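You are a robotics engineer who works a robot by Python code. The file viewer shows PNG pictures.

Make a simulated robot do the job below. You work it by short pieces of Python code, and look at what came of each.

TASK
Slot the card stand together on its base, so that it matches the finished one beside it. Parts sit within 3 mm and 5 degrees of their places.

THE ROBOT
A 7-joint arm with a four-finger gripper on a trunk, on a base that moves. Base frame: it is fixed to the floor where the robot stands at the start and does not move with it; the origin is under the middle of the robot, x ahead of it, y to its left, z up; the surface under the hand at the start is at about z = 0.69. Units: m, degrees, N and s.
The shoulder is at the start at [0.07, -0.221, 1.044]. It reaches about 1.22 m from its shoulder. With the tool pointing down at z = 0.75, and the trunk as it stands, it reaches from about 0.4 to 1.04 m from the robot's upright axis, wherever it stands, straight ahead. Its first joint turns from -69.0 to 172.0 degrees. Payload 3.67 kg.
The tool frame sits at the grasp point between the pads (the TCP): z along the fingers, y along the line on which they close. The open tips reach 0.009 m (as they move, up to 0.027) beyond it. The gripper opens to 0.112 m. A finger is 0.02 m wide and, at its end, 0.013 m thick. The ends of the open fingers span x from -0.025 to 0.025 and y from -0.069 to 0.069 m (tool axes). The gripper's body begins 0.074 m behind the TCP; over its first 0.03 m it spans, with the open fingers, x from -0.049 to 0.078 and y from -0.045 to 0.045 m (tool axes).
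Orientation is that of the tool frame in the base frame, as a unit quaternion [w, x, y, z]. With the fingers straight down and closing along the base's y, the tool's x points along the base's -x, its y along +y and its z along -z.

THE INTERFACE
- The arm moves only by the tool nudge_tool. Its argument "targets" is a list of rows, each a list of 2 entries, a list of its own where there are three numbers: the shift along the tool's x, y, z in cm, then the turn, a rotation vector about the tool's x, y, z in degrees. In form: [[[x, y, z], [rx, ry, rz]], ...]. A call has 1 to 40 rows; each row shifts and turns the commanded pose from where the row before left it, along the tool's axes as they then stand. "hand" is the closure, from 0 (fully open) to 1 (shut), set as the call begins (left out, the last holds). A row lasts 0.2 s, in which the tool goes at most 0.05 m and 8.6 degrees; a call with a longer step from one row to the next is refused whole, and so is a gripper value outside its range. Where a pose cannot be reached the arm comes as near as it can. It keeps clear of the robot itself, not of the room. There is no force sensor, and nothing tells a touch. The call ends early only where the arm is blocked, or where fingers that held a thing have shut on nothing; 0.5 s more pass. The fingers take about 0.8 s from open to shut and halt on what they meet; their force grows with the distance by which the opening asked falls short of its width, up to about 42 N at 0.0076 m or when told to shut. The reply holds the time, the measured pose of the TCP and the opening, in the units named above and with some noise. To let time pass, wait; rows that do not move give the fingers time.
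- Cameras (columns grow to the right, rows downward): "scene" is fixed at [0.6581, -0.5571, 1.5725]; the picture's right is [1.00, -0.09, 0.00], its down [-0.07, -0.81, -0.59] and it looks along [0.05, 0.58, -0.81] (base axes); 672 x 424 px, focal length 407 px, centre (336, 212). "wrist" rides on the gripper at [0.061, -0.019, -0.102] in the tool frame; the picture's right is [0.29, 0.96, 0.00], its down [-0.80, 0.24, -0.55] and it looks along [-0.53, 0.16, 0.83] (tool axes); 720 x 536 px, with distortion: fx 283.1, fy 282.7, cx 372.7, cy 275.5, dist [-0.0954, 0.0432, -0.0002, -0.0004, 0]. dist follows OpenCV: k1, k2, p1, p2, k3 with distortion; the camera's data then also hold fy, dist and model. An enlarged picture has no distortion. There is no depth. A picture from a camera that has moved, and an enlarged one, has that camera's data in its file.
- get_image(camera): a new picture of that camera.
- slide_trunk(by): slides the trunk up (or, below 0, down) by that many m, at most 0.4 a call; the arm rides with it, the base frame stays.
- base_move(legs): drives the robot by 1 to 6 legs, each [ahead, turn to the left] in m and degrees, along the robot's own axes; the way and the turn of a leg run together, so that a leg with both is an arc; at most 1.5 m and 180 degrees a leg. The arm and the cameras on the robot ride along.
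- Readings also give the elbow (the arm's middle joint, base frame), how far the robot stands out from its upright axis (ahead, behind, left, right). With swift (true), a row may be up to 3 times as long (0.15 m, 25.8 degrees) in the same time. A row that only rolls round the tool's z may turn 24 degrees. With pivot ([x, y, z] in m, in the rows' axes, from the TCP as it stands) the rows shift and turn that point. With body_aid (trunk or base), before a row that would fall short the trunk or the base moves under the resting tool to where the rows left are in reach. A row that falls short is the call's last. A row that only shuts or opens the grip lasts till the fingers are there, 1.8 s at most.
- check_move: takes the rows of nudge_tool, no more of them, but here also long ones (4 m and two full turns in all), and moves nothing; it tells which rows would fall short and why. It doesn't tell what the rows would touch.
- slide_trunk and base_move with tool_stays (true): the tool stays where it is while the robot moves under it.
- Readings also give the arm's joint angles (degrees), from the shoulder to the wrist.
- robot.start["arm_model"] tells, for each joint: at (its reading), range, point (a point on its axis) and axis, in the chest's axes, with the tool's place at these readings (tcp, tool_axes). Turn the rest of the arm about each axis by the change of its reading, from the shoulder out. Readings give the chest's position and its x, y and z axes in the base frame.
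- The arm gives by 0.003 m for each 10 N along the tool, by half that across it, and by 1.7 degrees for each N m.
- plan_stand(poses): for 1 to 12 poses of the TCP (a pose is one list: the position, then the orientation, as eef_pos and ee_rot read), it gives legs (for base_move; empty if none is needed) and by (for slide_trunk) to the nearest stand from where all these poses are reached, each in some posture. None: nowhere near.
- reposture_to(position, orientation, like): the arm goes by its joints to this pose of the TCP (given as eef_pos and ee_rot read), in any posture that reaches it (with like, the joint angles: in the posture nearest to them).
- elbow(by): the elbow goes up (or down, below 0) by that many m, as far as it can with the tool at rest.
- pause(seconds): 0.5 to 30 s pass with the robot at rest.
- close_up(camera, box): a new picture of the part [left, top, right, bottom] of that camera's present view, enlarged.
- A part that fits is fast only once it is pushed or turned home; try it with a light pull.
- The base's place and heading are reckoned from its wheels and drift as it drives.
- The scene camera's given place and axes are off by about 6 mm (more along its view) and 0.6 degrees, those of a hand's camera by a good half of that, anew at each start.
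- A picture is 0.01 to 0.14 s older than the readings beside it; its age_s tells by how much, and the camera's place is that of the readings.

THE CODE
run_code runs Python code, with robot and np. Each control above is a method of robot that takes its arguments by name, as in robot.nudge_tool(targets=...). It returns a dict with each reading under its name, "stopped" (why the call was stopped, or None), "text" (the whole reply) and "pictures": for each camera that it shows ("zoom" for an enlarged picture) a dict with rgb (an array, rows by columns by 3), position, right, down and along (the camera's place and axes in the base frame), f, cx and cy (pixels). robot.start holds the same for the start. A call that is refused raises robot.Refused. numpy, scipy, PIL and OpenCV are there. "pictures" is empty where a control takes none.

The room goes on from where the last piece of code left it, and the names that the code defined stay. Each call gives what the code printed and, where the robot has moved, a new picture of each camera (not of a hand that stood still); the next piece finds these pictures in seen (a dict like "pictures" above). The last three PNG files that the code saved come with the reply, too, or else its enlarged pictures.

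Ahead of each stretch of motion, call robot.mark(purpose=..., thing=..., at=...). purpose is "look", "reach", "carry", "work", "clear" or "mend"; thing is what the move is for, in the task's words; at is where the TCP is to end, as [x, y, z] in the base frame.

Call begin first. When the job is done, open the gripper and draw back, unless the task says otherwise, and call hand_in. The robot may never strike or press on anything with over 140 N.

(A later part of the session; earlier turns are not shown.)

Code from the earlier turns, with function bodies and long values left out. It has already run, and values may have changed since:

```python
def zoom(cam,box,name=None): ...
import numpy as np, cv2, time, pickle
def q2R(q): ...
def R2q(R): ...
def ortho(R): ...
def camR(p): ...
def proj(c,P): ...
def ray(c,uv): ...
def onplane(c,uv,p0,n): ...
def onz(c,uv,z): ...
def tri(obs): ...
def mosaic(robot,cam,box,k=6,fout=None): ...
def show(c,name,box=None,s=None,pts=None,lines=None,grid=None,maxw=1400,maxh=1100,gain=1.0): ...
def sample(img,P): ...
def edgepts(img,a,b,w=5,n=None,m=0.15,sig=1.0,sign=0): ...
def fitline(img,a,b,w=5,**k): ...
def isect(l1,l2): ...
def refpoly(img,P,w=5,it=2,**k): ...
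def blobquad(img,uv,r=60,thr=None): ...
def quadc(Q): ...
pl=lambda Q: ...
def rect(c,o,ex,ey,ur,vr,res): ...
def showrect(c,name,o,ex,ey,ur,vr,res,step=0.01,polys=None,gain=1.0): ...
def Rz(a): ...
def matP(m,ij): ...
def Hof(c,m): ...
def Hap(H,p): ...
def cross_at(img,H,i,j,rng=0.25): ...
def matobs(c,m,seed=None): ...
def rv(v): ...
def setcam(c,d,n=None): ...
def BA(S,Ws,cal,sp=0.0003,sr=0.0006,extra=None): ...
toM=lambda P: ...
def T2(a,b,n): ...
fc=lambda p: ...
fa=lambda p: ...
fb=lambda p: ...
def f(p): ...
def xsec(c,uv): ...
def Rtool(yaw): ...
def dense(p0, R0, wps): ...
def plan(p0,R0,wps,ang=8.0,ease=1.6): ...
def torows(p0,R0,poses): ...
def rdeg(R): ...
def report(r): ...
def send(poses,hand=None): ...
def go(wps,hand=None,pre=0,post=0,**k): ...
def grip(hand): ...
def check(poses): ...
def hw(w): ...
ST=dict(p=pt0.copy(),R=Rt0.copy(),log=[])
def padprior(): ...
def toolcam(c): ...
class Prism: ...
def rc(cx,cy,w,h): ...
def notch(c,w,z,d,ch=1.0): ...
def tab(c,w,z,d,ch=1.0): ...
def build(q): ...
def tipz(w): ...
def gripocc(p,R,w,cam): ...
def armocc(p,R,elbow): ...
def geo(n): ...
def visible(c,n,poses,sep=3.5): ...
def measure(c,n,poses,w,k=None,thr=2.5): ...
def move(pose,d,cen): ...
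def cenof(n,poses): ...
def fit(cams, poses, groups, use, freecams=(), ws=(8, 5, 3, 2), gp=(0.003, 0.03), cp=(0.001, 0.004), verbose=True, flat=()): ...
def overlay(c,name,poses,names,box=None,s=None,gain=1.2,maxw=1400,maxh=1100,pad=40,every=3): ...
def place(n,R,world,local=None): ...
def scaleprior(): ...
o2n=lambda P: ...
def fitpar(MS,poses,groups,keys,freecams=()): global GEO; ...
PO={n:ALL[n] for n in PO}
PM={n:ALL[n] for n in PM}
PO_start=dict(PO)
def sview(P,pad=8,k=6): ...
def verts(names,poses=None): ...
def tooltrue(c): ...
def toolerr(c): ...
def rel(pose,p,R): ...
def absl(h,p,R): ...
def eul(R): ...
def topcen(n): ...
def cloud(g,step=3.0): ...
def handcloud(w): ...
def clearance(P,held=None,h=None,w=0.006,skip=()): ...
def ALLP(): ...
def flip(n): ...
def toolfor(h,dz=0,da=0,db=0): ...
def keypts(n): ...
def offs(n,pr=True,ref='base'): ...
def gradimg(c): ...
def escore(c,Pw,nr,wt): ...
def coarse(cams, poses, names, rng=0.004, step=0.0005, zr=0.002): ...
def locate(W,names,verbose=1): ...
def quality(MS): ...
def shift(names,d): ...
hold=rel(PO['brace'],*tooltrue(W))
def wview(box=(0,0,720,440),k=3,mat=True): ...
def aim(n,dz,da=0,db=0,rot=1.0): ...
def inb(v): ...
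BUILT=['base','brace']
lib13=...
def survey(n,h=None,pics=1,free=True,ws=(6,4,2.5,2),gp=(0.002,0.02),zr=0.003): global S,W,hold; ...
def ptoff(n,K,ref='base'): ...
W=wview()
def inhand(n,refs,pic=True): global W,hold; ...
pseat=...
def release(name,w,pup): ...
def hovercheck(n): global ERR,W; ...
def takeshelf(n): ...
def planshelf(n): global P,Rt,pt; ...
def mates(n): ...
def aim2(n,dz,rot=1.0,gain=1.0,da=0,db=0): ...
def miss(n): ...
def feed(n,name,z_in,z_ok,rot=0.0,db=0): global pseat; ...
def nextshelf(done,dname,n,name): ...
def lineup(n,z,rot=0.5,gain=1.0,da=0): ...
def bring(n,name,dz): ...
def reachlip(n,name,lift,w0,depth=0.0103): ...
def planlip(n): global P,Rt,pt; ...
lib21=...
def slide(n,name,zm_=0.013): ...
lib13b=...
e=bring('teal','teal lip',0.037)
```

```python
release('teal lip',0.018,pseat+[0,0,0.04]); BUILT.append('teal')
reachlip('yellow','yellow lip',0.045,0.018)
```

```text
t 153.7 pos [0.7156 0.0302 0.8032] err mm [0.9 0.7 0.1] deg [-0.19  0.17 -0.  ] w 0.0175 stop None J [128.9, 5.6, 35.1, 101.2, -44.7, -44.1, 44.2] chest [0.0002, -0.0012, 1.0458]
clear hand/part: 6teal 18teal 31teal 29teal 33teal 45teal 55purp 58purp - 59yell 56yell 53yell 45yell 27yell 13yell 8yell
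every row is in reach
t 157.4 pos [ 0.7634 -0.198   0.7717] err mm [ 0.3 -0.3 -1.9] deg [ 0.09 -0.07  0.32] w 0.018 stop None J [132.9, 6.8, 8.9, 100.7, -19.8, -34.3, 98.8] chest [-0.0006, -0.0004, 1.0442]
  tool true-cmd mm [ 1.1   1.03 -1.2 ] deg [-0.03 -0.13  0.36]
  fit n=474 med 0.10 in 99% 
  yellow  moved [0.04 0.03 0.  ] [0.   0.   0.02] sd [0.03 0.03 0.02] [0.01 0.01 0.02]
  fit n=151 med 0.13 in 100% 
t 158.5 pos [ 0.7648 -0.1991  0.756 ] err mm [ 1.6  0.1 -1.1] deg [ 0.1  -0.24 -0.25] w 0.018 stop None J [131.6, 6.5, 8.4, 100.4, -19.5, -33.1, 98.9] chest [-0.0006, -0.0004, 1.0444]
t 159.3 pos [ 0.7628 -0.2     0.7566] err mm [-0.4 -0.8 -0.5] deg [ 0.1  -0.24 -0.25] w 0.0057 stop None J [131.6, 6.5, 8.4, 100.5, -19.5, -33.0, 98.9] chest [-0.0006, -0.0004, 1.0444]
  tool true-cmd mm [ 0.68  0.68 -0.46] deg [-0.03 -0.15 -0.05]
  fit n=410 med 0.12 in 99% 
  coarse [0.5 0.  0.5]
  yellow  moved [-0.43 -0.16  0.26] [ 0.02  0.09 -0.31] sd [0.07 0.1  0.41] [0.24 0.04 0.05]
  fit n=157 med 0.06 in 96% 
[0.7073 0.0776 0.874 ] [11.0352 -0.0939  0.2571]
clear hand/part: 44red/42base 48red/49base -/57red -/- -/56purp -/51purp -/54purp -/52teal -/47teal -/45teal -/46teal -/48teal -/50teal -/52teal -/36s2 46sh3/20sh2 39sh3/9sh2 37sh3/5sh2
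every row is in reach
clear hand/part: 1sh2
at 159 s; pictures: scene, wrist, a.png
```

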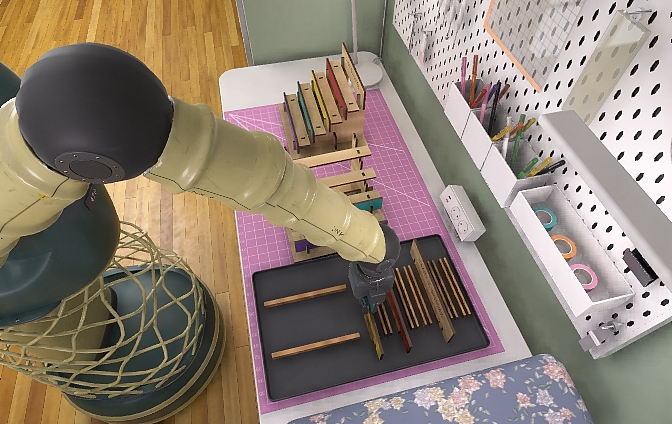

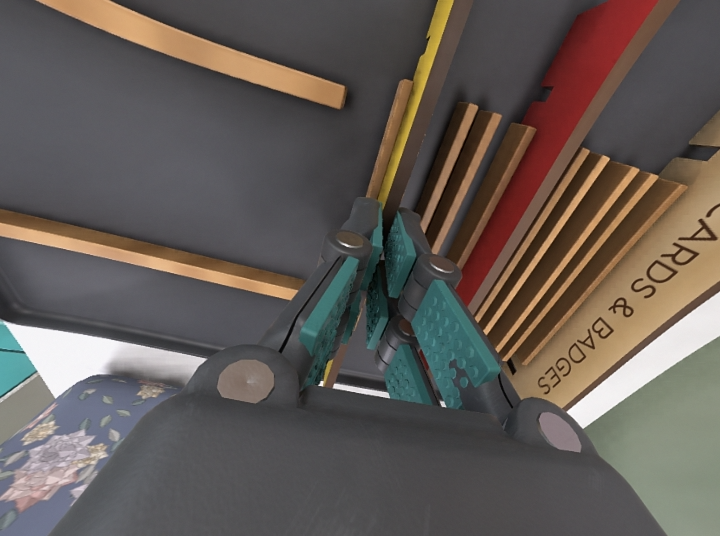

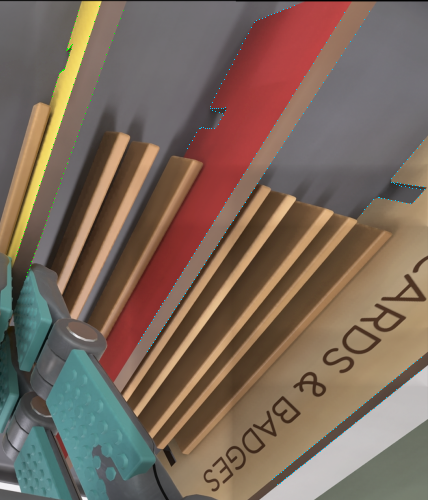

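```python
e=bring('yellow','yellow lip',0.037)
assert np.abs(e[:,:2]).max()<3 and 32.5<e[:,2].min()
print(slide('yellow','yellow lip'))
```

```text
t 163.3 pos [0.7071 0.0765 0.8718] err mm [ 0.2 -0.5 -2.2] deg [ 0.41  0.11 -0.14] w 0.0057 stop None J [133.1, 3.7, 39.5, 99.2, -40.0, -49.8, 44.7] chest [-0.0006, -0.0001, 1.0442]
  fit n=5638 med 0.07 in 93% w/s1(n61,45%,0.86) w/s2(n899,81%,0.12)
  tool true-cmd mm [ 1.18 -0.48 -0.85] deg [ 0.33 -0.17 -0.12]
  in-hand change (tool axes) mm [[0.11, 0.17, 0.62], [0.12, -0.07, 0.5]] deg [ 0.04 -0.04  0.08]
  base [707.6421  77.0837 700.4964] [100.85  -0.03  -0.02]
  built (a,b): {'brace': [-0.1, 0.0], 's1': [-0.3, 0.0], 's2': [-0.2, 0.2], 'sh0': [0.0, 0.4], 'sh1': [0.2, -0.2], 'sh2': [-0.5, -0.3], 'sh3': [-0.6, -0.4], 'purple': [-0.4, 0.4], 'teal': [-0.2, -0.0]}
 HELD
  yellow  off (a,b,z) mm [-0.69 -0.67 35.15] [-1.23 -0.67 36.  ] rot deg [-0.27 -0.24 -0.17]
  mates (a,b) [[-0.22, 0.16], [-0.3, 0.06]]
  MISS [[-0.47, -0.83, 35.15], [-0.93, -0.73, 36.0]]
  mates (a,b) [[-0.22, 0.16], [-0.3, 0.06]]
t 165.2 pos [0.7049 0.0787 0.8525] err mm [-1.2  1.  -1.4] deg [-0.01 -0.06  0.14] w 0.0057 stop None J [132.2, 2.6, 38.5, 99.5, -40.5, -48.3, 44.9] chest [-0.0005, -0.0003, 1.0442]
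  fit n=5174 med 0.08 in 93% w/s2(n783,78%,0.13) s/s1(n467,84%,0.10)
  tool true-cmd mm [ 0.07 -0.05 -0.61] deg [-0.05 -0.24  0.21]
  in-hand change (tool axes) mm [[0.02, 0.03, 0.18], [0.02, 0.06, 0.19]] deg [-0.01  0.   -0.01]
  base [707.6628  77.1026 700.4798] [100.86  -0.03  -0.02]
  built (a,b): {'brace': [-0.1, 0.1], 's1': [0.1, 0.1], 's2': [-0.2, 0.2], 'sh0': [0.2, 0.4], 'sh1': [0.4, -0.3], 'sh2': [-0.1, -0.3], 'sh3': [-0.4, -0.4], 'purple': [-0.2, 0.4], 'teal': [-0.1, -0.0]}
 HELD
  yellow  off (a,b,z) mm [-0.38  1.16 15.37] [ 0.37  1.17 15.77] rot deg [-0.13  0.26  0.24]
  mates (a,b) [[-0.17, 0.17], [0.09, 0.11]]
  MISS [[-0.21, 0.99, 15.37], [0.28, 1.06, 15.77]]
  mates (a,b) [[-0.17, 0.17], [0.09, 0.11]]
t 166.9 pos [0.7065 0.0783 0.8458] err mm [-0.7  0.5 -1.5] deg [-0.08 -0.11  0.19] w 0.0057 stop None J [131.7, 2.3, 38.2, 99.4, -40.6, -47.8, 44.9] chest [-0.0005, -0.0003, 1.0442]
  fit n=5152 med 0.08 in 91% w/s2(n792,73%,0.15) s/s1(n466,84%,0.08) s/yellow(n316,82%,0.09)
  tool true-cmd mm [ 0.11  0.   -1.47] deg [-0.07 -0.26  0.28]
  in-hand change (tool axes) mm [[-0.04, 0.01, -0.06], [-0.04, 0.01, -0.05]] deg [-0.02  0.   -0.  ]
  base [707.6439  77.1238 700.4573] [100.86  -0.03  -0.02]
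  built (a,b): {'brace': [-0.1, 0.0], 's1': [0.1, 0.1], 's2': [-0.1, 0.1], 'sh0': [0.3, 0.4], 'sh1': [0.4, -0.2], 'sh2': [-0.1, -0.2], 'sh3': [-0.4, -0.2], 'purple': [-0.2, 0.4], 'teal': [-0.0, 0.0]}
 HELD
  yellow  off (a,b,z) mm [-0.44  0.02  8.07] [0.37 0.02 8.38] rot deg [-0.1   0.19  0.26]
  mates (a,b) [[-0.14, 0.14], [0.08, 0.12]]
  MISS [[-0.3, -0.12, 8.07], [0.29, -0.1, 8.38]]
  mates (a,b) [[-0.14, 0.14], [0.08, 0.12]]
t 168.1 pos [0.7073 0.079  0.8367] err mm [0.2 1.2 1.6] deg [-0.21 -0.    0.19] w 0.0057 stop None J [130.8, 2.4, 38.3, 99.1, -41.4, -47.6, 45.4] chest [-0.0001, 0.0005, 1.0434]
  fit n=4851 med 0.10 in 90% w/base(n150,83%,0.11) w/s2(n675,66%,0.41) s/s1(n466,84%,0.14) s/s2(n440,79%,0.17)
  tool true-cmd mm [0.79 0.29 2.48] deg [-0.05 -0.22  0.3 ]
  in-hand change (tool axes) mm [[0.04, 0.02, -0.21], [0.04, 0.03, 0.08]] deg [-0.07  0.09 -0.  ]
  base [707.7185  77.1463 700.4544] [100.85  -0.03  -0.02]
  built (a,b): {'brace': [0.8, -0.3], 's1': [0.5, -0.4], 's2': [-0.2, -0.3], 'sh0': [0.4, 0.3], 'sh1': [0.5, -0.5], 'sh2': [0.1, -0.6], 'sh3': [-0.3, -0.9], 'purple': [-0.1, 0.3], 'teal': [0.1, -0.2]}
 HELD
  yellow  off (a,b,z) mm [-0.3  -0.49  0.07] [ 0.62 -0.49 -0.02] rot deg [0.03 0.1  0.29]
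  mates (a,b) [[-0.23, -0.32], [0.45, -0.36]]
  MISS [[-0.07, -0.17, 0.07], [0.17, -0.13, -0.02]]
True
at 168 s; pictures: scene, wrist, b.png
```

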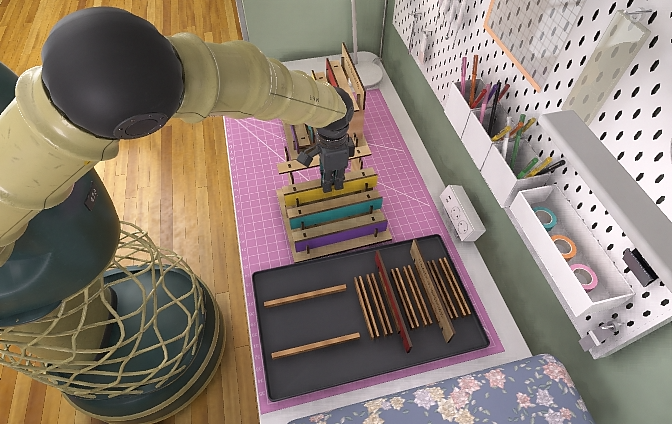

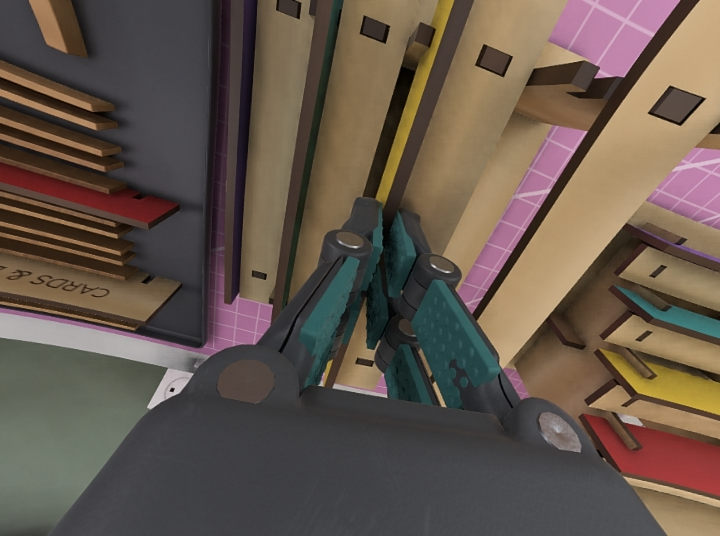

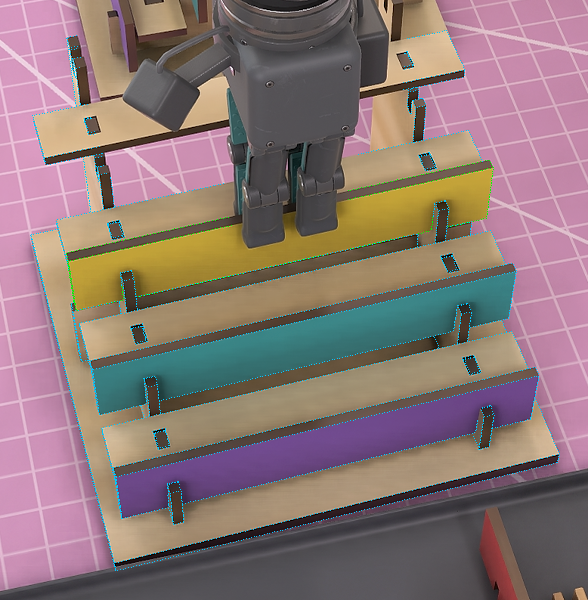

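```python
release('yellow lip',0.018,pseat+[0,0,0.04]); BUILT.append('yellow')
reachlip('red','red lip',0.045,0.018)
```

```text
t 169.0 pos [0.7082 0.0766 0.8384] err mm [ 1.1 -1.2 -0.7] deg [-0.2  -0.12  0.19] w 0.0181 stop None J [130.9, 2.4, 38.3, 99.1, -41.3, -47.7, 45.3] chest [-0.0, 0.0007, 1.0432]
clear hand/part: 6yell 20yell 31yell 28yell 39yell 47teal 51teal - - - - 57red 46red 28red 13red 8red
every row is in reach
t 172.6 pos [ 0.8254 -0.1867  0.7736] err mm [1.  1.8 0. ] deg [ 0.19 -0.31 -0.  ] w 0.0181 stop None J [128.5, 6.2, 10.5, 90.5, -18.8, -40.0, 97.7] chest [0.0001, 0.0007, 1.0438]
  tool true-cmd mm [ 1.48  1.47 -0.14] deg [ 0.01 -0.25  0.07]
  fit n=410 med 0.12 in 98% 
  red     moved [0.   0.01 0.  ] [ 0. -0.  0.] sd [0.03 0.03 0.02] [0.01 0.01 0.02]
  fit n=151 med 0.14 in 98% 
t 173.7 pos [ 0.8251 -0.1908  0.7553] err mm [ 0.9 -0.5 -1.1] deg [ 0.19 -0.31 -0.1 ] w 0.0181 stop None J [127.2, 6.1, 10.1, 90.4, -18.8, -38.8, 97.5] chest [0.0002, 0.0006, 1.0437]
t 174.3 pos [ 0.8252 -0.1912  0.7548] err mm [ 1.  -0.9 -1.6] deg [ 0.19 -0.31 -0.1 ] w 0.006 stop None J [127.2, 6.2, 10.1, 90.4, -18.8, -38.7, 97.5] chest [0.0001, 0.0006, 1.0437]
  tool true-cmd mm [ 1.31  0.12 -0.59] deg [-0.03 -0.21 -0.01]
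  fit n=217 med 0.07 in 99% 
  coarse [ 0.5   0.25 -0.25]
  red     moved [-0.28 -0.43  1.19] [-0.04  0.45 -0.08] sd [0.07 0.09 0.38] [0.24 0.04 0.05]
  fit n=159 med 0.09 in 100% 
[0.6992 0.1249 0.9069] [11.0166 -0.1044  0.7104]
clear hand/part: -/44base -/51base -/- -/- -/60purp -/- -/- -/59teal -/- -/60yell -/54yell -/51yell -/51yell -/52yell -/36s2 50sh3/20sh3 41sh3/9sh3 37sh3/5sh3
every row is in reach
clear hand/part: 0sh3
at 174 s; pictures: scene, wrist, a.png
```

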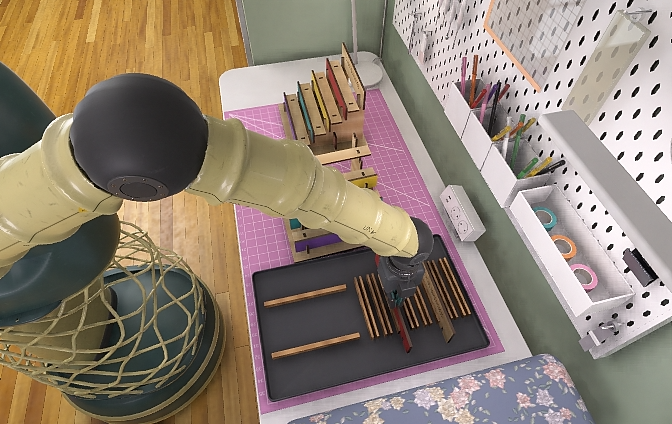

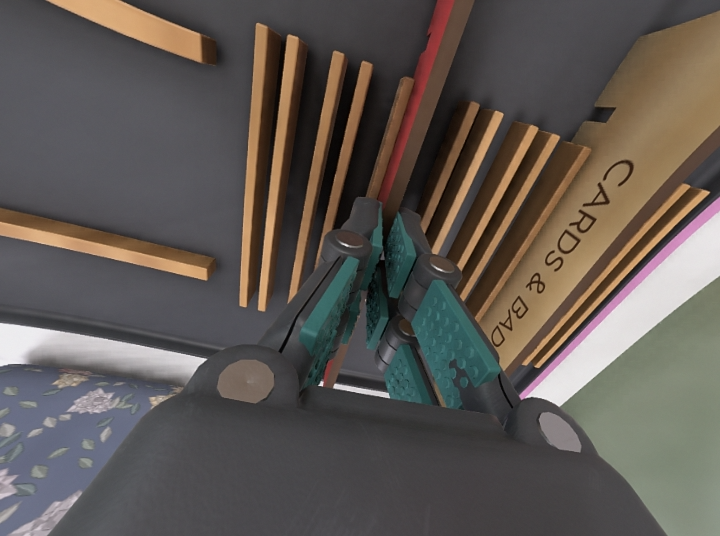

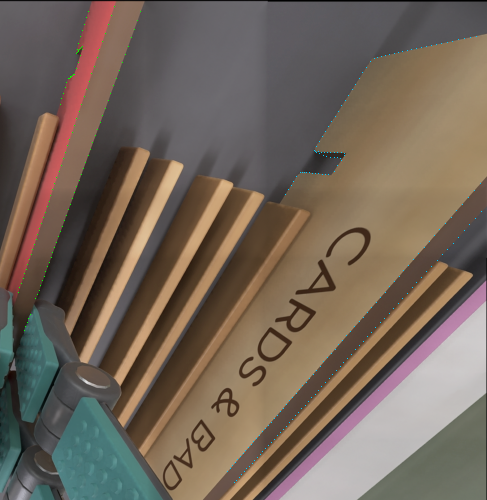

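```python
e=bring('red','red lip',0.037)
assert np.abs(e[:,:2]).max()<3 and 32.5<e[:,2].min()
print(slide('red','red lip'))
```

```text
t 178.3 pos [0.6997 0.124  0.9045] err mm [ 0.9 -0.3 -2.4] deg [0.08 0.04 0.12] w 0.006 stop None J [134.6, 0.7, 42.5, 96.4, -36.9, -52.9, 45.5] chest [0.0001, 0.0007, 1.043]
  coarse [ 0.   0.5 -2. ]
  fit n=5481 med 0.07 in 92% w/s1(n99,46%,0.84) w/s2(n730,73%,0.13)
  tool true-cmd mm [ 1.17 -0.21 -1.33] deg [ 0.03 -0.16  0.12]
  in-hand change (tool axes) mm [[0.12, 0.24, 0.74], [0.12, 0.04, 0.73]] deg [-0.07 -0.01  0.06]
  base [707.6331  77.2021 700.444 ] [100.86  -0.03  -0.02]
  built (a,b): {'brace': [0.8, -0.4], 's1': [0.4, 0.1], 's2': [-0.2, 0.1], 'sh0': [0.3, 0.4], 'sh1': [0.4, -0.2], 'sh2': [0.5, -0.2], 'sh3': [-0.3, -0.2], 'purple': [-0.1, 0.4], 'teal': [0.1, 0.0], 'yellow': [0.2, -0.1]}
 HELD
  red     off (a,b,z) mm [-0.93 -0.74 34.68] [-0.78 -0.74 35.21] rot deg [-0.17 -0.07  0.05]
  mates (a,b) [[-0.25, 0.02], [0.35, -0.01]]
  MISS [[-0.68, -0.76, 34.68], [-1.13, -0.73, 35.21]]
  mates (a,b) [[-0.25, 0.02], [0.35, -0.01]]
t 180.0 pos [0.6984 0.1266 0.887 ] err mm [ 0.4  1.4 -0.5] deg [ 0.13 -0.03 -0.07] w 0.006 stop None J [133.6, -0.1, 41.6, 96.7, -37.2, -51.1, 45.8] chest [-0.0, 0.0007, 1.043]
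  fit n=5242 med 0.09 in 93% w/s1(n71,53%,0.79) w/s2(n667,79%,0.17)
  tool true-cmd mm [ 1.43  0.37 -1.19] deg [ 0.08 -0.27  0.04]
  in-hand change (tool axes) mm [[-0.01, 0.02, 0.01], [-0.01, 0.03, -0.0]] deg [-0.05 -0.01 -0.  ]
  base [707.631   77.2104 700.4392] [100.86  -0.03  -0.02]
  built (a,b): {'brace': [0.8, -0.4], 's1': [0.3, -0.1], 's2': [-0.2, -0.0], 'sh0': [0.3, 0.3], 'sh1': [0.4, -0.2], 'sh2': [0.5, -0.2], 'sh3': [-0.3, -0.2], 'purple': [-0.1, 0.3], 'teal': [0.1, -0.0], 'yellow': [0.2, -0.2]}
 HELD
  red     off (a,b,z) mm [ 0.57 -0.49 15.3 ] [ 0.68 -0.49 15.96] rot deg [-0.21 -0.11  0.04]
  mates (a,b) [[-0.23, -0.16], [0.34, -0.18]]
  MISS [[0.8, -0.33, 15.3], [0.34, -0.31, 15.96]]
  mates (a,b) [[-0.23, -0.16], [0.34, -0.18]]
t 181.6 pos [0.6983 0.125  0.8797] err mm [ 0.5  0.4 -1.1] deg [ 0.07 -0.21  0.  ] w 0.006 stop None J [133.4, -0.4, 41.3, 97.0, -37.4, -50.5, 45.9] chest [0.0001, 0.0007, 1.043]
  fit n=5250 med 0.08 in 93% w/s1(n58,65%,0.72) w/s2(n663,78%,0.13)
  tool true-cmd mm [ 0.81  0.56 -1.11] deg [ 0.08 -0.36  0.07]
  in-hand change (tool axes) mm [[0.04, 0.02, 0.07], [0.04, 0.05, 0.01]] deg [-0.04 -0.02 -0.01]
  base [707.6236  77.2108 700.4345] [100.86  -0.03  -0.02]
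  built (a,b): {'brace': [0.8, -0.4], 's1': [0.4, 0.1], 's2': [-0.1, 0.1], 'sh0': [0.4, 0.4], 'sh1': [0.5, -0.1], 'sh2': [0.5, -0.0], 'sh3': [-0.2, -0.1], 'purple': [-0.1, 0.4], 'teal': [0.1, 0.1], 'yellow': [0.2, 0.0]}
 HELD
  red     off (a,b,z) mm [0.19 0.34 8.66] [0.58 0.35 9.45] rot deg [-0.25 -0.11  0.13]
  mates (a,b) [[-0.12, 0.06], [0.38, 0.02]]
  MISS [[0.31, 0.28, 8.66], [0.2, 0.33, 9.45]]
  mates (a,b) [[-0.12, 0.06], [0.38, 0.02]]
t 183.0 pos [0.6988 0.1258 0.8706] err mm [0.8 1.3 2.8] deg [0.05 0.01 0.  ] w 0.006 stop None J [132.4, -0.3, 41.3, 96.9, -38.1, -50.2, 46.4] chest [-0.0002, 0.0007, 1.0433]
  fit n=5282 med 0.09 in 93% w/s1(n39,33%,0.83) w/s2(n672,78%,0.17)
  tool true-cmd mm [0.78 0.49 2.86] deg [ 0.1  -0.11  0.  ]
  in-hand change (tool axes) mm [[-0.02, 0.04, -0.08], [-0.02, 0.05, 0.06]] deg [-0.06  0.04 -0.  ]
  base [707.6007  77.2073 700.4307] [100.87  -0.03  -0.02]
  built (a,b): {'brace': [0.8, -0.5], 's1': [0.4, 0.2], 's2': [-0.0, 0.2], 'sh0': [0.4, 0.4], 'sh1': [0.5, -0.0], 'sh2': [0.5, 0.0], 'sh3': [-0.2, 0.0], 'purple': [-0.1, 0.4], 'teal': [0.1, 0.1], 'yellow': [0.2, 0.1]}
 HELD
  red     off (a,b,z) mm [0.22 0.43 0.03] [ 0.39  0.43 -0.06] rot deg [ 0.03 -0.23  0.05]
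  mates (a,b) [[-0.04, 0.18], [0.35, 0.19]]
  MISS [[0.26, 0.25, 0.03], [0.04, 0.24, -0.06]]
True
at 183 s; pictures: scene, wrist, b.png
```

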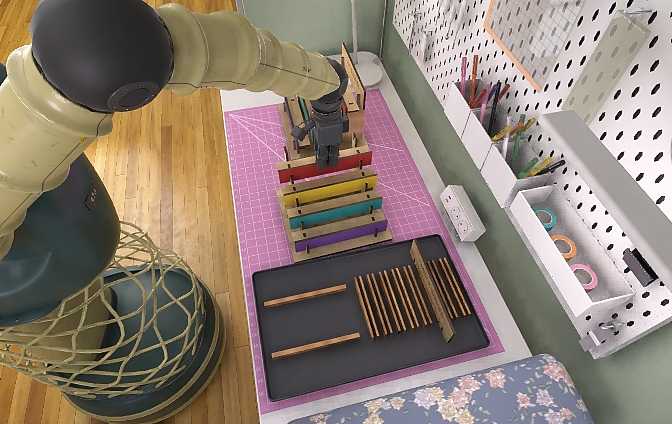

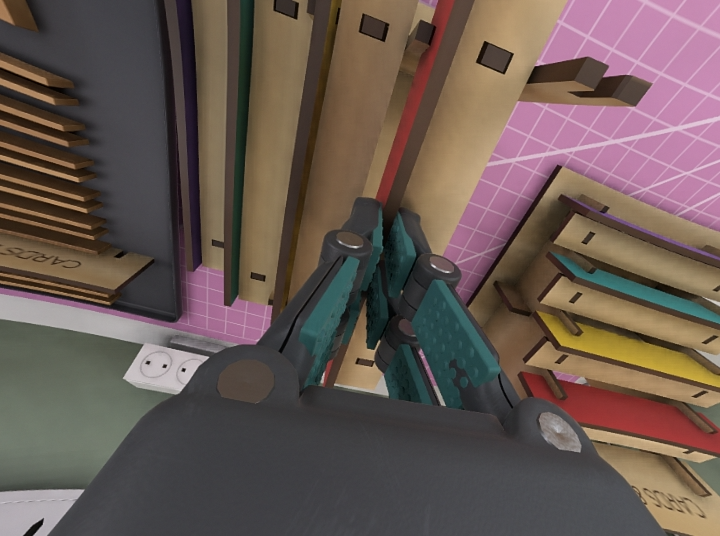

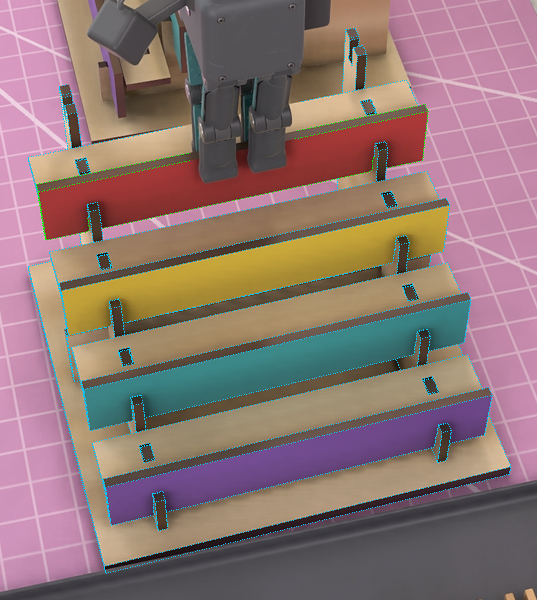

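```python
def inhand(n,refs,pic=True):
    global W,hold
    W=wview(mat=False)
    d=coarse([W],PO,[n],0.003,0.00025,0.001); shift([n],d); print('  coarse',d*1000)
    MS=fit([W],PO,[[n]],[n],ws=(10,6,3,2),gp=(0.0007,0.007)); quality(MS)
    hold=rel(PO[n],*tooltrue(W))
    overlay(W,'a.png',PO,[n],maxh=600)
release('red lip',0.018,pseat+[0,0,0.04]); BUILT.append('red')
reachlip('header','header',0.045,0.018,depth=0.022)
```

```text
t 183.7 pos [0.699  0.1263 0.8711] err mm [ 1.   1.8 -0.7] deg [ 0.06 -0.1  -0.11] w 0.0176 stop None J [132.5, -0.3, 41.4, 96.9, -38.1, -50.2, 46.4] chest [-0.0, 0.0006, 1.0431]
clear hand/part: 5red 19red 28red 28red 46yell 44yell 58yell - - - 59head 50head 41head 26head 12head 8head
every row is in reach
t 187.7 pos [ 0.9143 -0.1723  0.7908] err mm [-2.1  2.3 -0.8] deg [0.07 0.09 0.16] w 0.0182 stop None J [121.8, 5.3, 13.4, 73.0, -18.1, -51.2, 95.6] chest [0.0002, 0.0006, 1.0431]
  tool true-cmd mm [-0.08  1.43 -0.98] deg [0.01 0.11 0.2 ]
  fit n=164 med 0.08 in 100% 
  header  moved [-0. -0.  0.] [ 0. -0. -0.] sd [0.02 0.03 0.02] [0.01 0.01 0.02]
  fit n=164 med 0.08 in 100% 
t 189.1 pos [ 0.9181 -0.1753  0.7634] err mm [0.8 1.1 0.1] deg [0.24 0.1  0.32] w 0.0182 stop None J [119.7, 5.1, 12.9, 72.3, -17.9, -49.7, 95.2] chest [0.0001, 0.0006, 1.0431]
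t 189.7 pos [ 0.9178 -0.1752  0.7637] err mm [0.5 1.2 0.4] deg [0.24 0.1  0.32] w 0.0058 stop None J [119.7, 5.1, 12.9, 72.3, -17.9, -49.8, 95.2] chest [0.0002, 0.0006, 1.0431]
  coarse [ 2.25 -0.5   1.  ]
  header  moved [0.23 0.01 0.34] [-0.13  0.73 -0.08] sd [0.07 0.1  0.32] [0.2  0.03 0.04]
  fit n=207 med 0.06 in 82% w/header(n207,82%,0.06)
[0.6892 0.174  0.9433] [11.0916  0.0709  0.7311]
clear hand/part: -/57base -/- -/- -/- -/- -/- -/- -/- -/- -/- -/- -/51red -/47red -/46red -/31s2 -/18s2 -/9s1 -/6s1
every row is in reach
clear hand/part: 36sh3
at 190 s; pictures: scene, wrist, a.png
```

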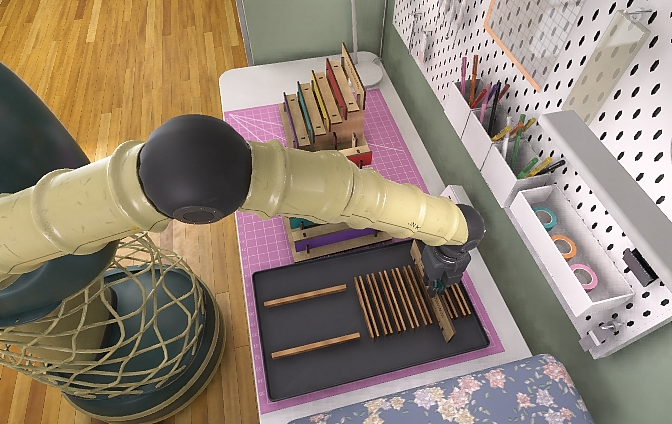

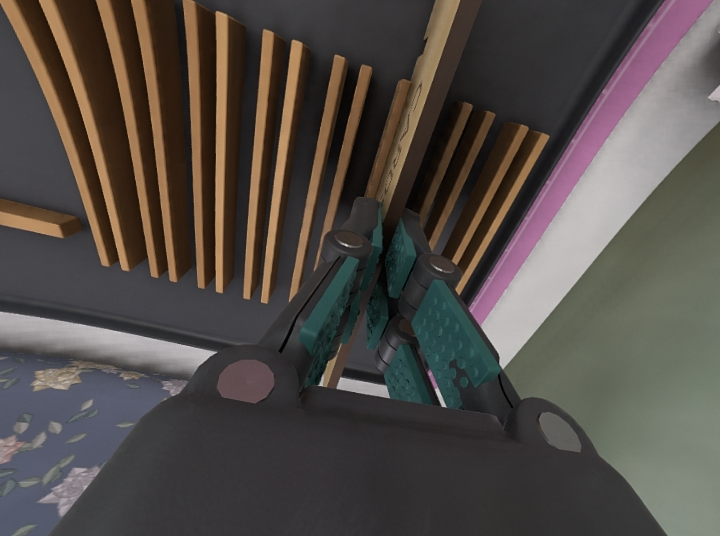

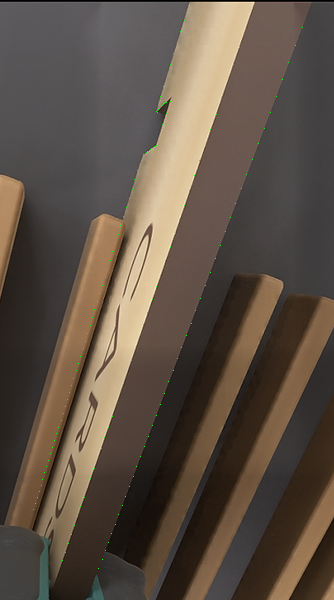

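```python
e=bring('header','header',0.037)
overlay(W,'a.png',PO,['header']+BUILT,maxh=600)
```

```text
t 193.8 pos [0.6889 0.1757 0.9411] err mm [ 0.1  2.3 -2.2] deg [-0.13 -0.16  0.16] w 0.0058 stop None J [135.9, -2.6, 45.7, 92.7, -34.1, -56.6, 46.4] chest [0.0003, 0.0007, 1.0436]
  fit n=5912 med 0.08 in 93% w/s1(n136,45%,1.02) w/s2(n404,70%,0.14) s/s1(n621,83%,0.11) s/s2(n491,83%,0.10)
  tool true-cmd mm [ 1.51  1.59 -1.67] deg [-0.01 -0.35  0.31]
  in-hand change (tool axes) mm [[0.1, 0.34, 0.73], [0.1, 0.3, 0.9]] deg [-0.27  0.05  0.01]
  base [707.6037  77.4928 700.4291] [100.87  -0.04  -0.02]
  built (a,b): {'brace': [1.0, -0.5], 's1': [0.3, 0.1], 's2': [0.1, 0.0], 'sh0': [0.6, 0.3], 'sh1': [0.6, -0.2], 'sh2': [0.7, -0.1], 'sh3': [0.7, -0.3], 'purple': [0.1, 0.3], 'teal': [0.4, -0.0], 'yellow': [0.4, -0.1], 'red': [0.4, 0.2]}
 HELD
  header  off (a,b,z) mm [ 0.28 -1.55 34.06] [ 1.21 -1.54 34.97] rot deg [-0.29 -0.19  0.29]
  mates (a,b) [[0.14, -0.13], [0.26, -0.08]]
  MISS [[0.14, -1.42, 34.06], [0.95, -1.46, 34.97]]
at 194 s; pictures: scene, wrist, b.png, a.png
```

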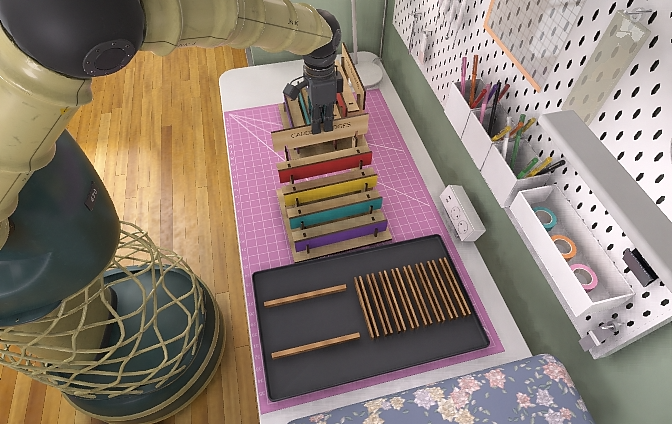

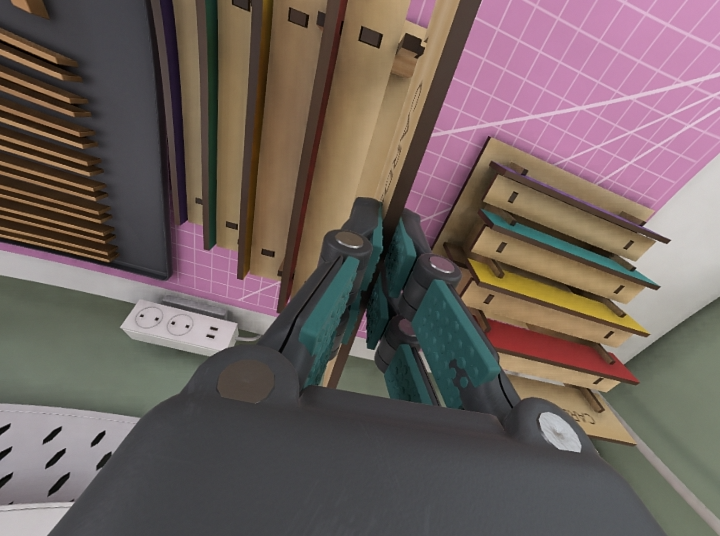

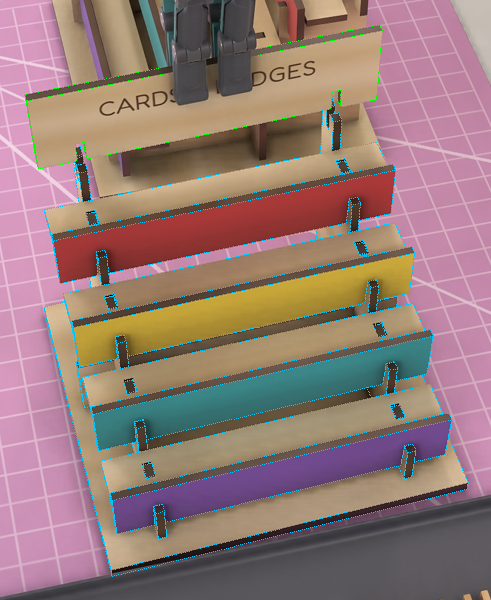

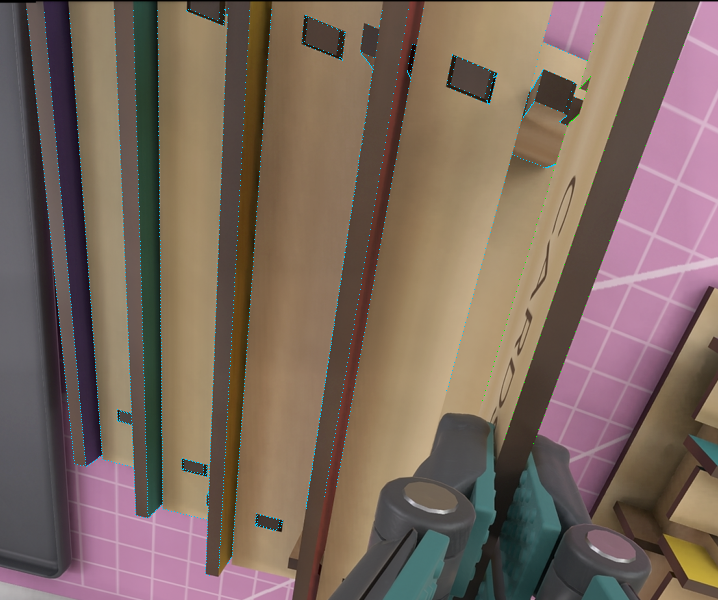

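```python
print(slide('header','header',0.016))
```

```text
mates (a,b) [[0.14, -0.13], [0.26, -0.08]]
t 195.4 pos [0.6862 0.1735 0.9279] err mm [-1.4  0.8  0.6] deg [ 0.12 -0.49 -0.3 ] w 0.0058 stop None J [135.5, -3.1, 44.9, 93.4, -34.2, -55.0, 47.1] chest [0.0001, 0.0008, 1.0436]
  fit n=5669 med 0.08 in 92% w/s1(n103,50%,0.62) w/s2(n384,69%,0.19) s/s1(n575,82%,0.09) s/s2(n498,82%,0.12)
  tool true-cmd mm [0.75 1.45 0.07] deg [ 0.13 -0.49 -0.1 ]
  in-hand change (tool axes) mm [[0.02, 0.03, 0.18], [0.02, 0.03, 0.13]] deg [-0.03 -0.02  0.  ]
  base [707.6027  77.4945 700.4373] [100.88  -0.04  -0.03]
  built (a,b): {'brace': [1.0, -0.4], 's1': [0.3, 0.2], 's2': [0.1, 0.2], 'sh0': [0.6, 0.4], 'sh1': [0.6, -0.1], 'sh2': [0.7, -0.0], 'sh3': [0.7, -0.2], 'purple': [0.1, 0.3], 'teal': [0.4, 0.1], 'yellow': [0.4, 0.0], 'red': [0.4, 0.4]}
 HELD
  header  off (a,b,z) mm [ 0.77  0.46 19.58] [ 0.    0.47 20.59] rot deg [-0.32 -0.23 -0.24]
  mates (a,b) [[0.14, 0.2], [0.35, 0.21]]
  MISS [[0.63, 0.26, 19.58], [-0.35, 0.26, 20.59]]
None
at 195 s; pictures: scene, wrist, b.png
```

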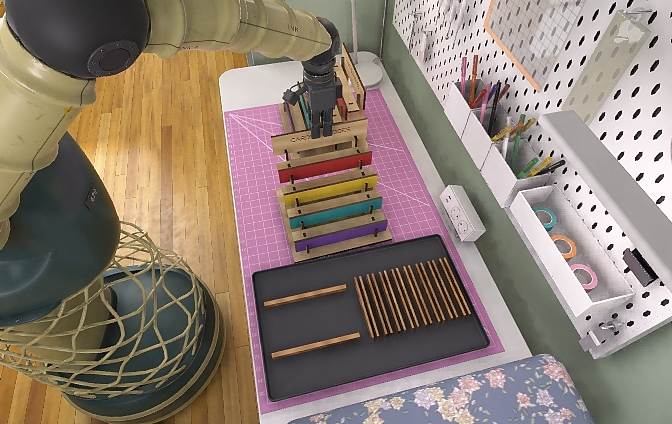

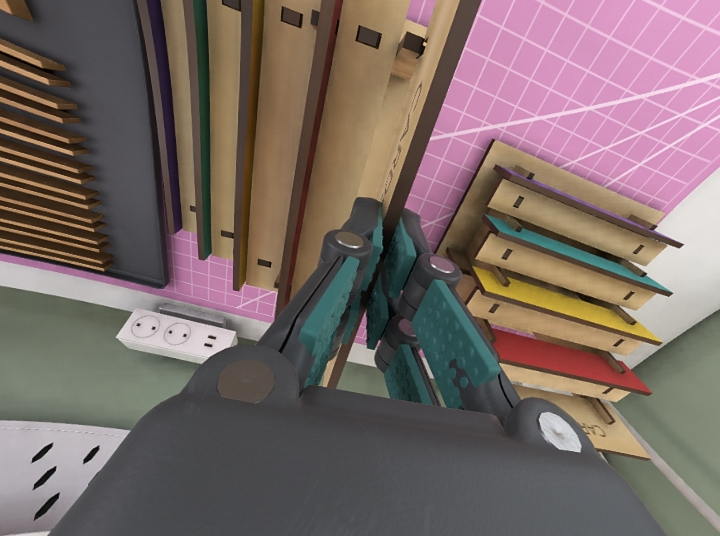

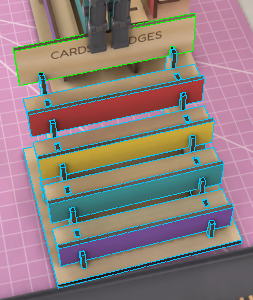

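```python
print(feed('header','header',0.012,14,rot=0.3))
```

```text
mates (a,b) [[0.14, 0.2], [0.35, 0.21]]
t 196.9 pos [0.689  0.1747 0.9184] err mm [ 1.   1.9 -0.8] deg [-0.05 -0.26  0.08] w 0.0058 stop None J [134.9, -3.4, 44.6, 93.3, -34.3, -54.7, 46.9] chest [0.0002, 0.0008, 1.0436]
  fit n=5536 med 0.09 in 93% w/s1(n80,55%,0.73) w/s2(n359,74%,0.14) s/s1(n574,83%,0.11) s/s2(n480,83%,0.12)
  tool true-cmd mm [ 0.94  1.59 -0.83] deg [ 0.08 -0.31 -0.  ]
  in-hand change (tool axes) mm [[-0.01, -0.0, -0.17], [-0.01, 0.06, -0.05]] deg [-0.06  0.04 -0.02]
  base [707.6173  77.5011 700.447 ] [100.87  -0.04  -0.03]
  built (a,b): {'brace': [1.0, -0.4], 's1': [0.3, 0.0], 's2': [0.2, 0.1], 'sh0': [0.6, 0.3], 'sh1': [0.6, -0.2], 'sh2': [0.6, -0.2], 'sh3': [0.7, -0.4], 'purple': [0.1, 0.3], 'teal': [0.4, -0.0], 'yellow': [0.4, -0.2], 'red': [0.4, 0.1]}
 HELD
  header  off (a,b,z) mm [ 0.4   0.23 11.21] [ 0.29  0.23 11.19] rot deg [ 0.01 -0.19 -0.04]
  mates (a,b) [[0.2, -0.07], [0.26, -0.09]]
  MISS [[0.2, 0.3, 11.21], [0.03, 0.32, 11.19]]
  mates (a,b) [[0.2, -0.07], [0.26, -0.09]]
t 198.4 pos [0.6876 0.175  0.9077] err mm [-0.6  2.3  3.7] deg [ 0.05 -0.13  0.08] w 0.0058 stop None J [134.3, -3.7, 44.1, 93.6, -34.4, -53.6, 46.9] chest [-0.0003, 0.0005, 1.0437]
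  fit n=5414 med 0.09 in 93% w/s1(n55,36%,0.98) w/s2(n350,74%,0.18) s/s1(n590,83%,0.10) s/s2(n471,81%,0.11)
  tool true-cmd mm [0.48 1.07 3.15] deg [ 0.21 -0.26  0.05]
  in-hand change (tool axes) mm [[0.0, 0.03, -0.02], [0.0, 0.06, 0.02]] deg [-0.04  0.01 -0.01]
  base [707.6102  77.4754 700.478 ] [100.87  -0.04  -0.04]
  built (a,b): {'brace': [1.0, -0.3], 's1': [0.2, 0.4], 's2': [0.2, 0.3], 'sh0': [0.5, 0.4], 'sh1': [0.6, -0.0], 'sh2': [0.6, 0.1], 'sh3': [0.6, -0.0], 'purple': [0.1, 0.4], 'teal': [0.3, 0.1], 'yellow': [0.4, 0.1], 'red': [0.3, 0.5]}
 HELD
  header  off (a,b,z) mm [0.05 0.62 0.03] [ 0.14  0.62 -0.12] rot deg [ 0.05 -0.37  0.03]
  mates (a,b) [[0.19, 0.41], [0.15, 0.44]]
  MISS [[-0.14, 0.21, 0.03], [-0.01, 0.18, -0.12]]
True
at 198 s; pictures: scene, wrist, b.png
```

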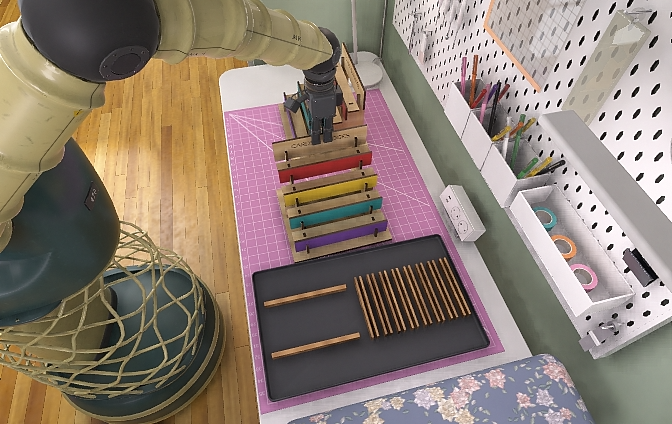

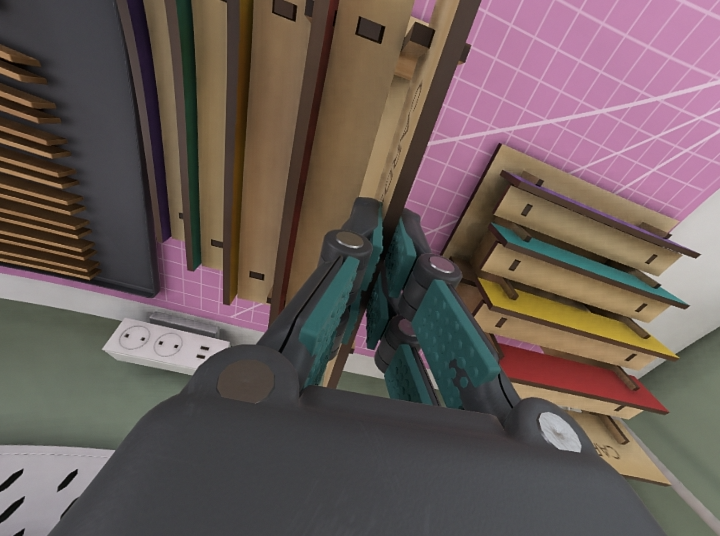

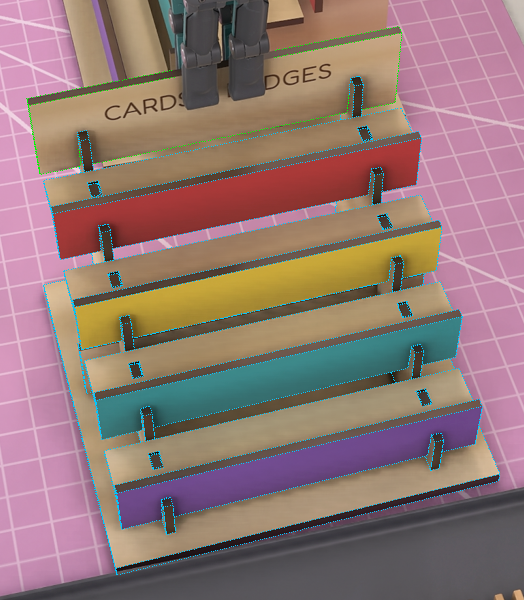

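```python
pend=np.array([0.52,0.07,1.0])
release('header',0.04,pend); BUILT.append('header')
wps=[(pseat+[0,0,0.075],ST['R'],0.03,0.03),(pend,Rtool(10.9),0,0.045)]
P=plan(ST['p'],ST['R'],wps); clearance(P,w=0.04); clearance(P,w=0.112)
assert 'every row' in check(P)['text']
send(P,0)
W=wview(k=4); S=sview(verts(BUILT))
for m in BUILT[1:]: PO[m]=PO['base']
W['C']=W['C']-coarse([W],PO,BUILT)
fit([W,S],PO,[BUILT],BUILT,[W],ws=(6,3),verbose=0)
MS=fit([W,S],PO,[[m] for m in BUILT],BUILT,[W],ws=(5,3,2),gp=(0.002,0.02),verbose=0); quality(MS)
print(PO['base'][1],eul(PO['base'][0]),'moved',np.linalg.norm((cenof('base',PO)-cenof('base',PO_start))[:2]))
for m in BUILT[1:]: offs(m)
A=ALLP(); fit([W],A,[list(PM)],list(PM),ws=(5,2),flat=[0])
overlay(W,'a.png',PO,BUILT,maxh=900); show(S,'b.png',maxh=900)
```

```text
t 199.2 pos [0.6874 0.1749 0.9077] err mm [-0.8  2.2 -0.3] deg [-0.07 -0.14  0.08] w 0.0401 stop None J [134.4, -3.8, 44.0, 93.7, -34.3, -53.6, 46.9] chest [0.0002, 0.0008, 1.0435]
clear hand/part: 16head 19head 41head 58head - - - - -
clear hand/part: 52red 60head - - - - - - -
every row is in reach
t 201.5 pos [0.5182 0.0723 1.0008] err mm [-1.8  2.3  0.8] deg [ 0.03 -0.34  0.12] w 0.112 stop None J [153.2, 8.9, 47.4, 120.1, -33.3, -51.7, 53.4] chest [0.0001, 0.0007, 1.0435]
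  fit n=6688 med 0.07 in 93% w/s2(n615,82%,0.13) s/brace(n138,75%,0.28) s/s1(n547,82%,0.09) s/s2(n466,83%,0.09)
[0.7076 0.0774 0.7005] [100.8902  -0.001   -0.0006] moved 0.01661382643039582
  brace   off (a,b,z) mm [ 0.21 -0.57  0.48] [ 0.33 -0.57  1.26] rot deg [-0.56 -0.12  0.09]
  s1      off (a,b,z) mm [ 0.33  0.07 -0.18] [ 0.33 -0.12  0.04] rot deg [-0.04 -0.09 -0.08]
  s2      off (a,b,z) mm [ 0.21  0.17 -0.01] [ 0.21 -0.03  0.  ] rot deg [ 0.   -0.01 -0.08]
  sh0     off (a,b,z) mm [ 0.51  0.29 -0.06] [ 0.54  0.29 -0.04] rot deg [-0.01  0.01  0.01]
  sh1     off (a,b,z) mm [ 0.59 -0.29 -0.08] [ 0.56 -0.29 -0.1 ] rot deg [ 0.01 -0.04 -0.01]
  sh2     off (a,b,z) mm [ 0.61 -0.27 -0.08] [ 0.58 -0.27 -0.09] rot deg [ 0.   -0.05 -0.01]
  sh3     off (a,b,z) mm [ 0.65 -0.55 -0.18] [ 0.75 -0.55 -0.23] rot deg [ 0.01 -0.01  0.03]
  purple  off (a,b,z) mm [ 0.05  0.3  -0.07] [ 0.05  0.3  -0.07] rot deg [0.   0.06 0.  ]
  teal    off (a,b,z) mm [ 0.11 -0.04 -0.08] [ 0.48 -0.03 -0.09] rot deg [0.   0.01 0.12]
  yellow  off (a,b,z) mm [ 0.23 -0.18 -0.05] [ 0.5  -0.18 -0.09] rot deg [ 0.01 -0.02  0.09]
  red     off (a,b,z) mm [ 0.43  0.1  -0.08] [ 0.2   0.1  -0.09] rot deg [ 0.    0.03 -0.07]
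  header  off (a,b,z) mm [ 0.    0.13 -0.09] [ 0.04  0.13 -0.16] rot deg [0.02 0.04 0.01]
  M:base  moved [-0.08 -0.05  0.01] [-0.    0.    0.01] sd [0.03 0.02 0.02] [0.01 0.01 0.01]
at 201 s; pictures: scene, wrist, a.png, b.png
```

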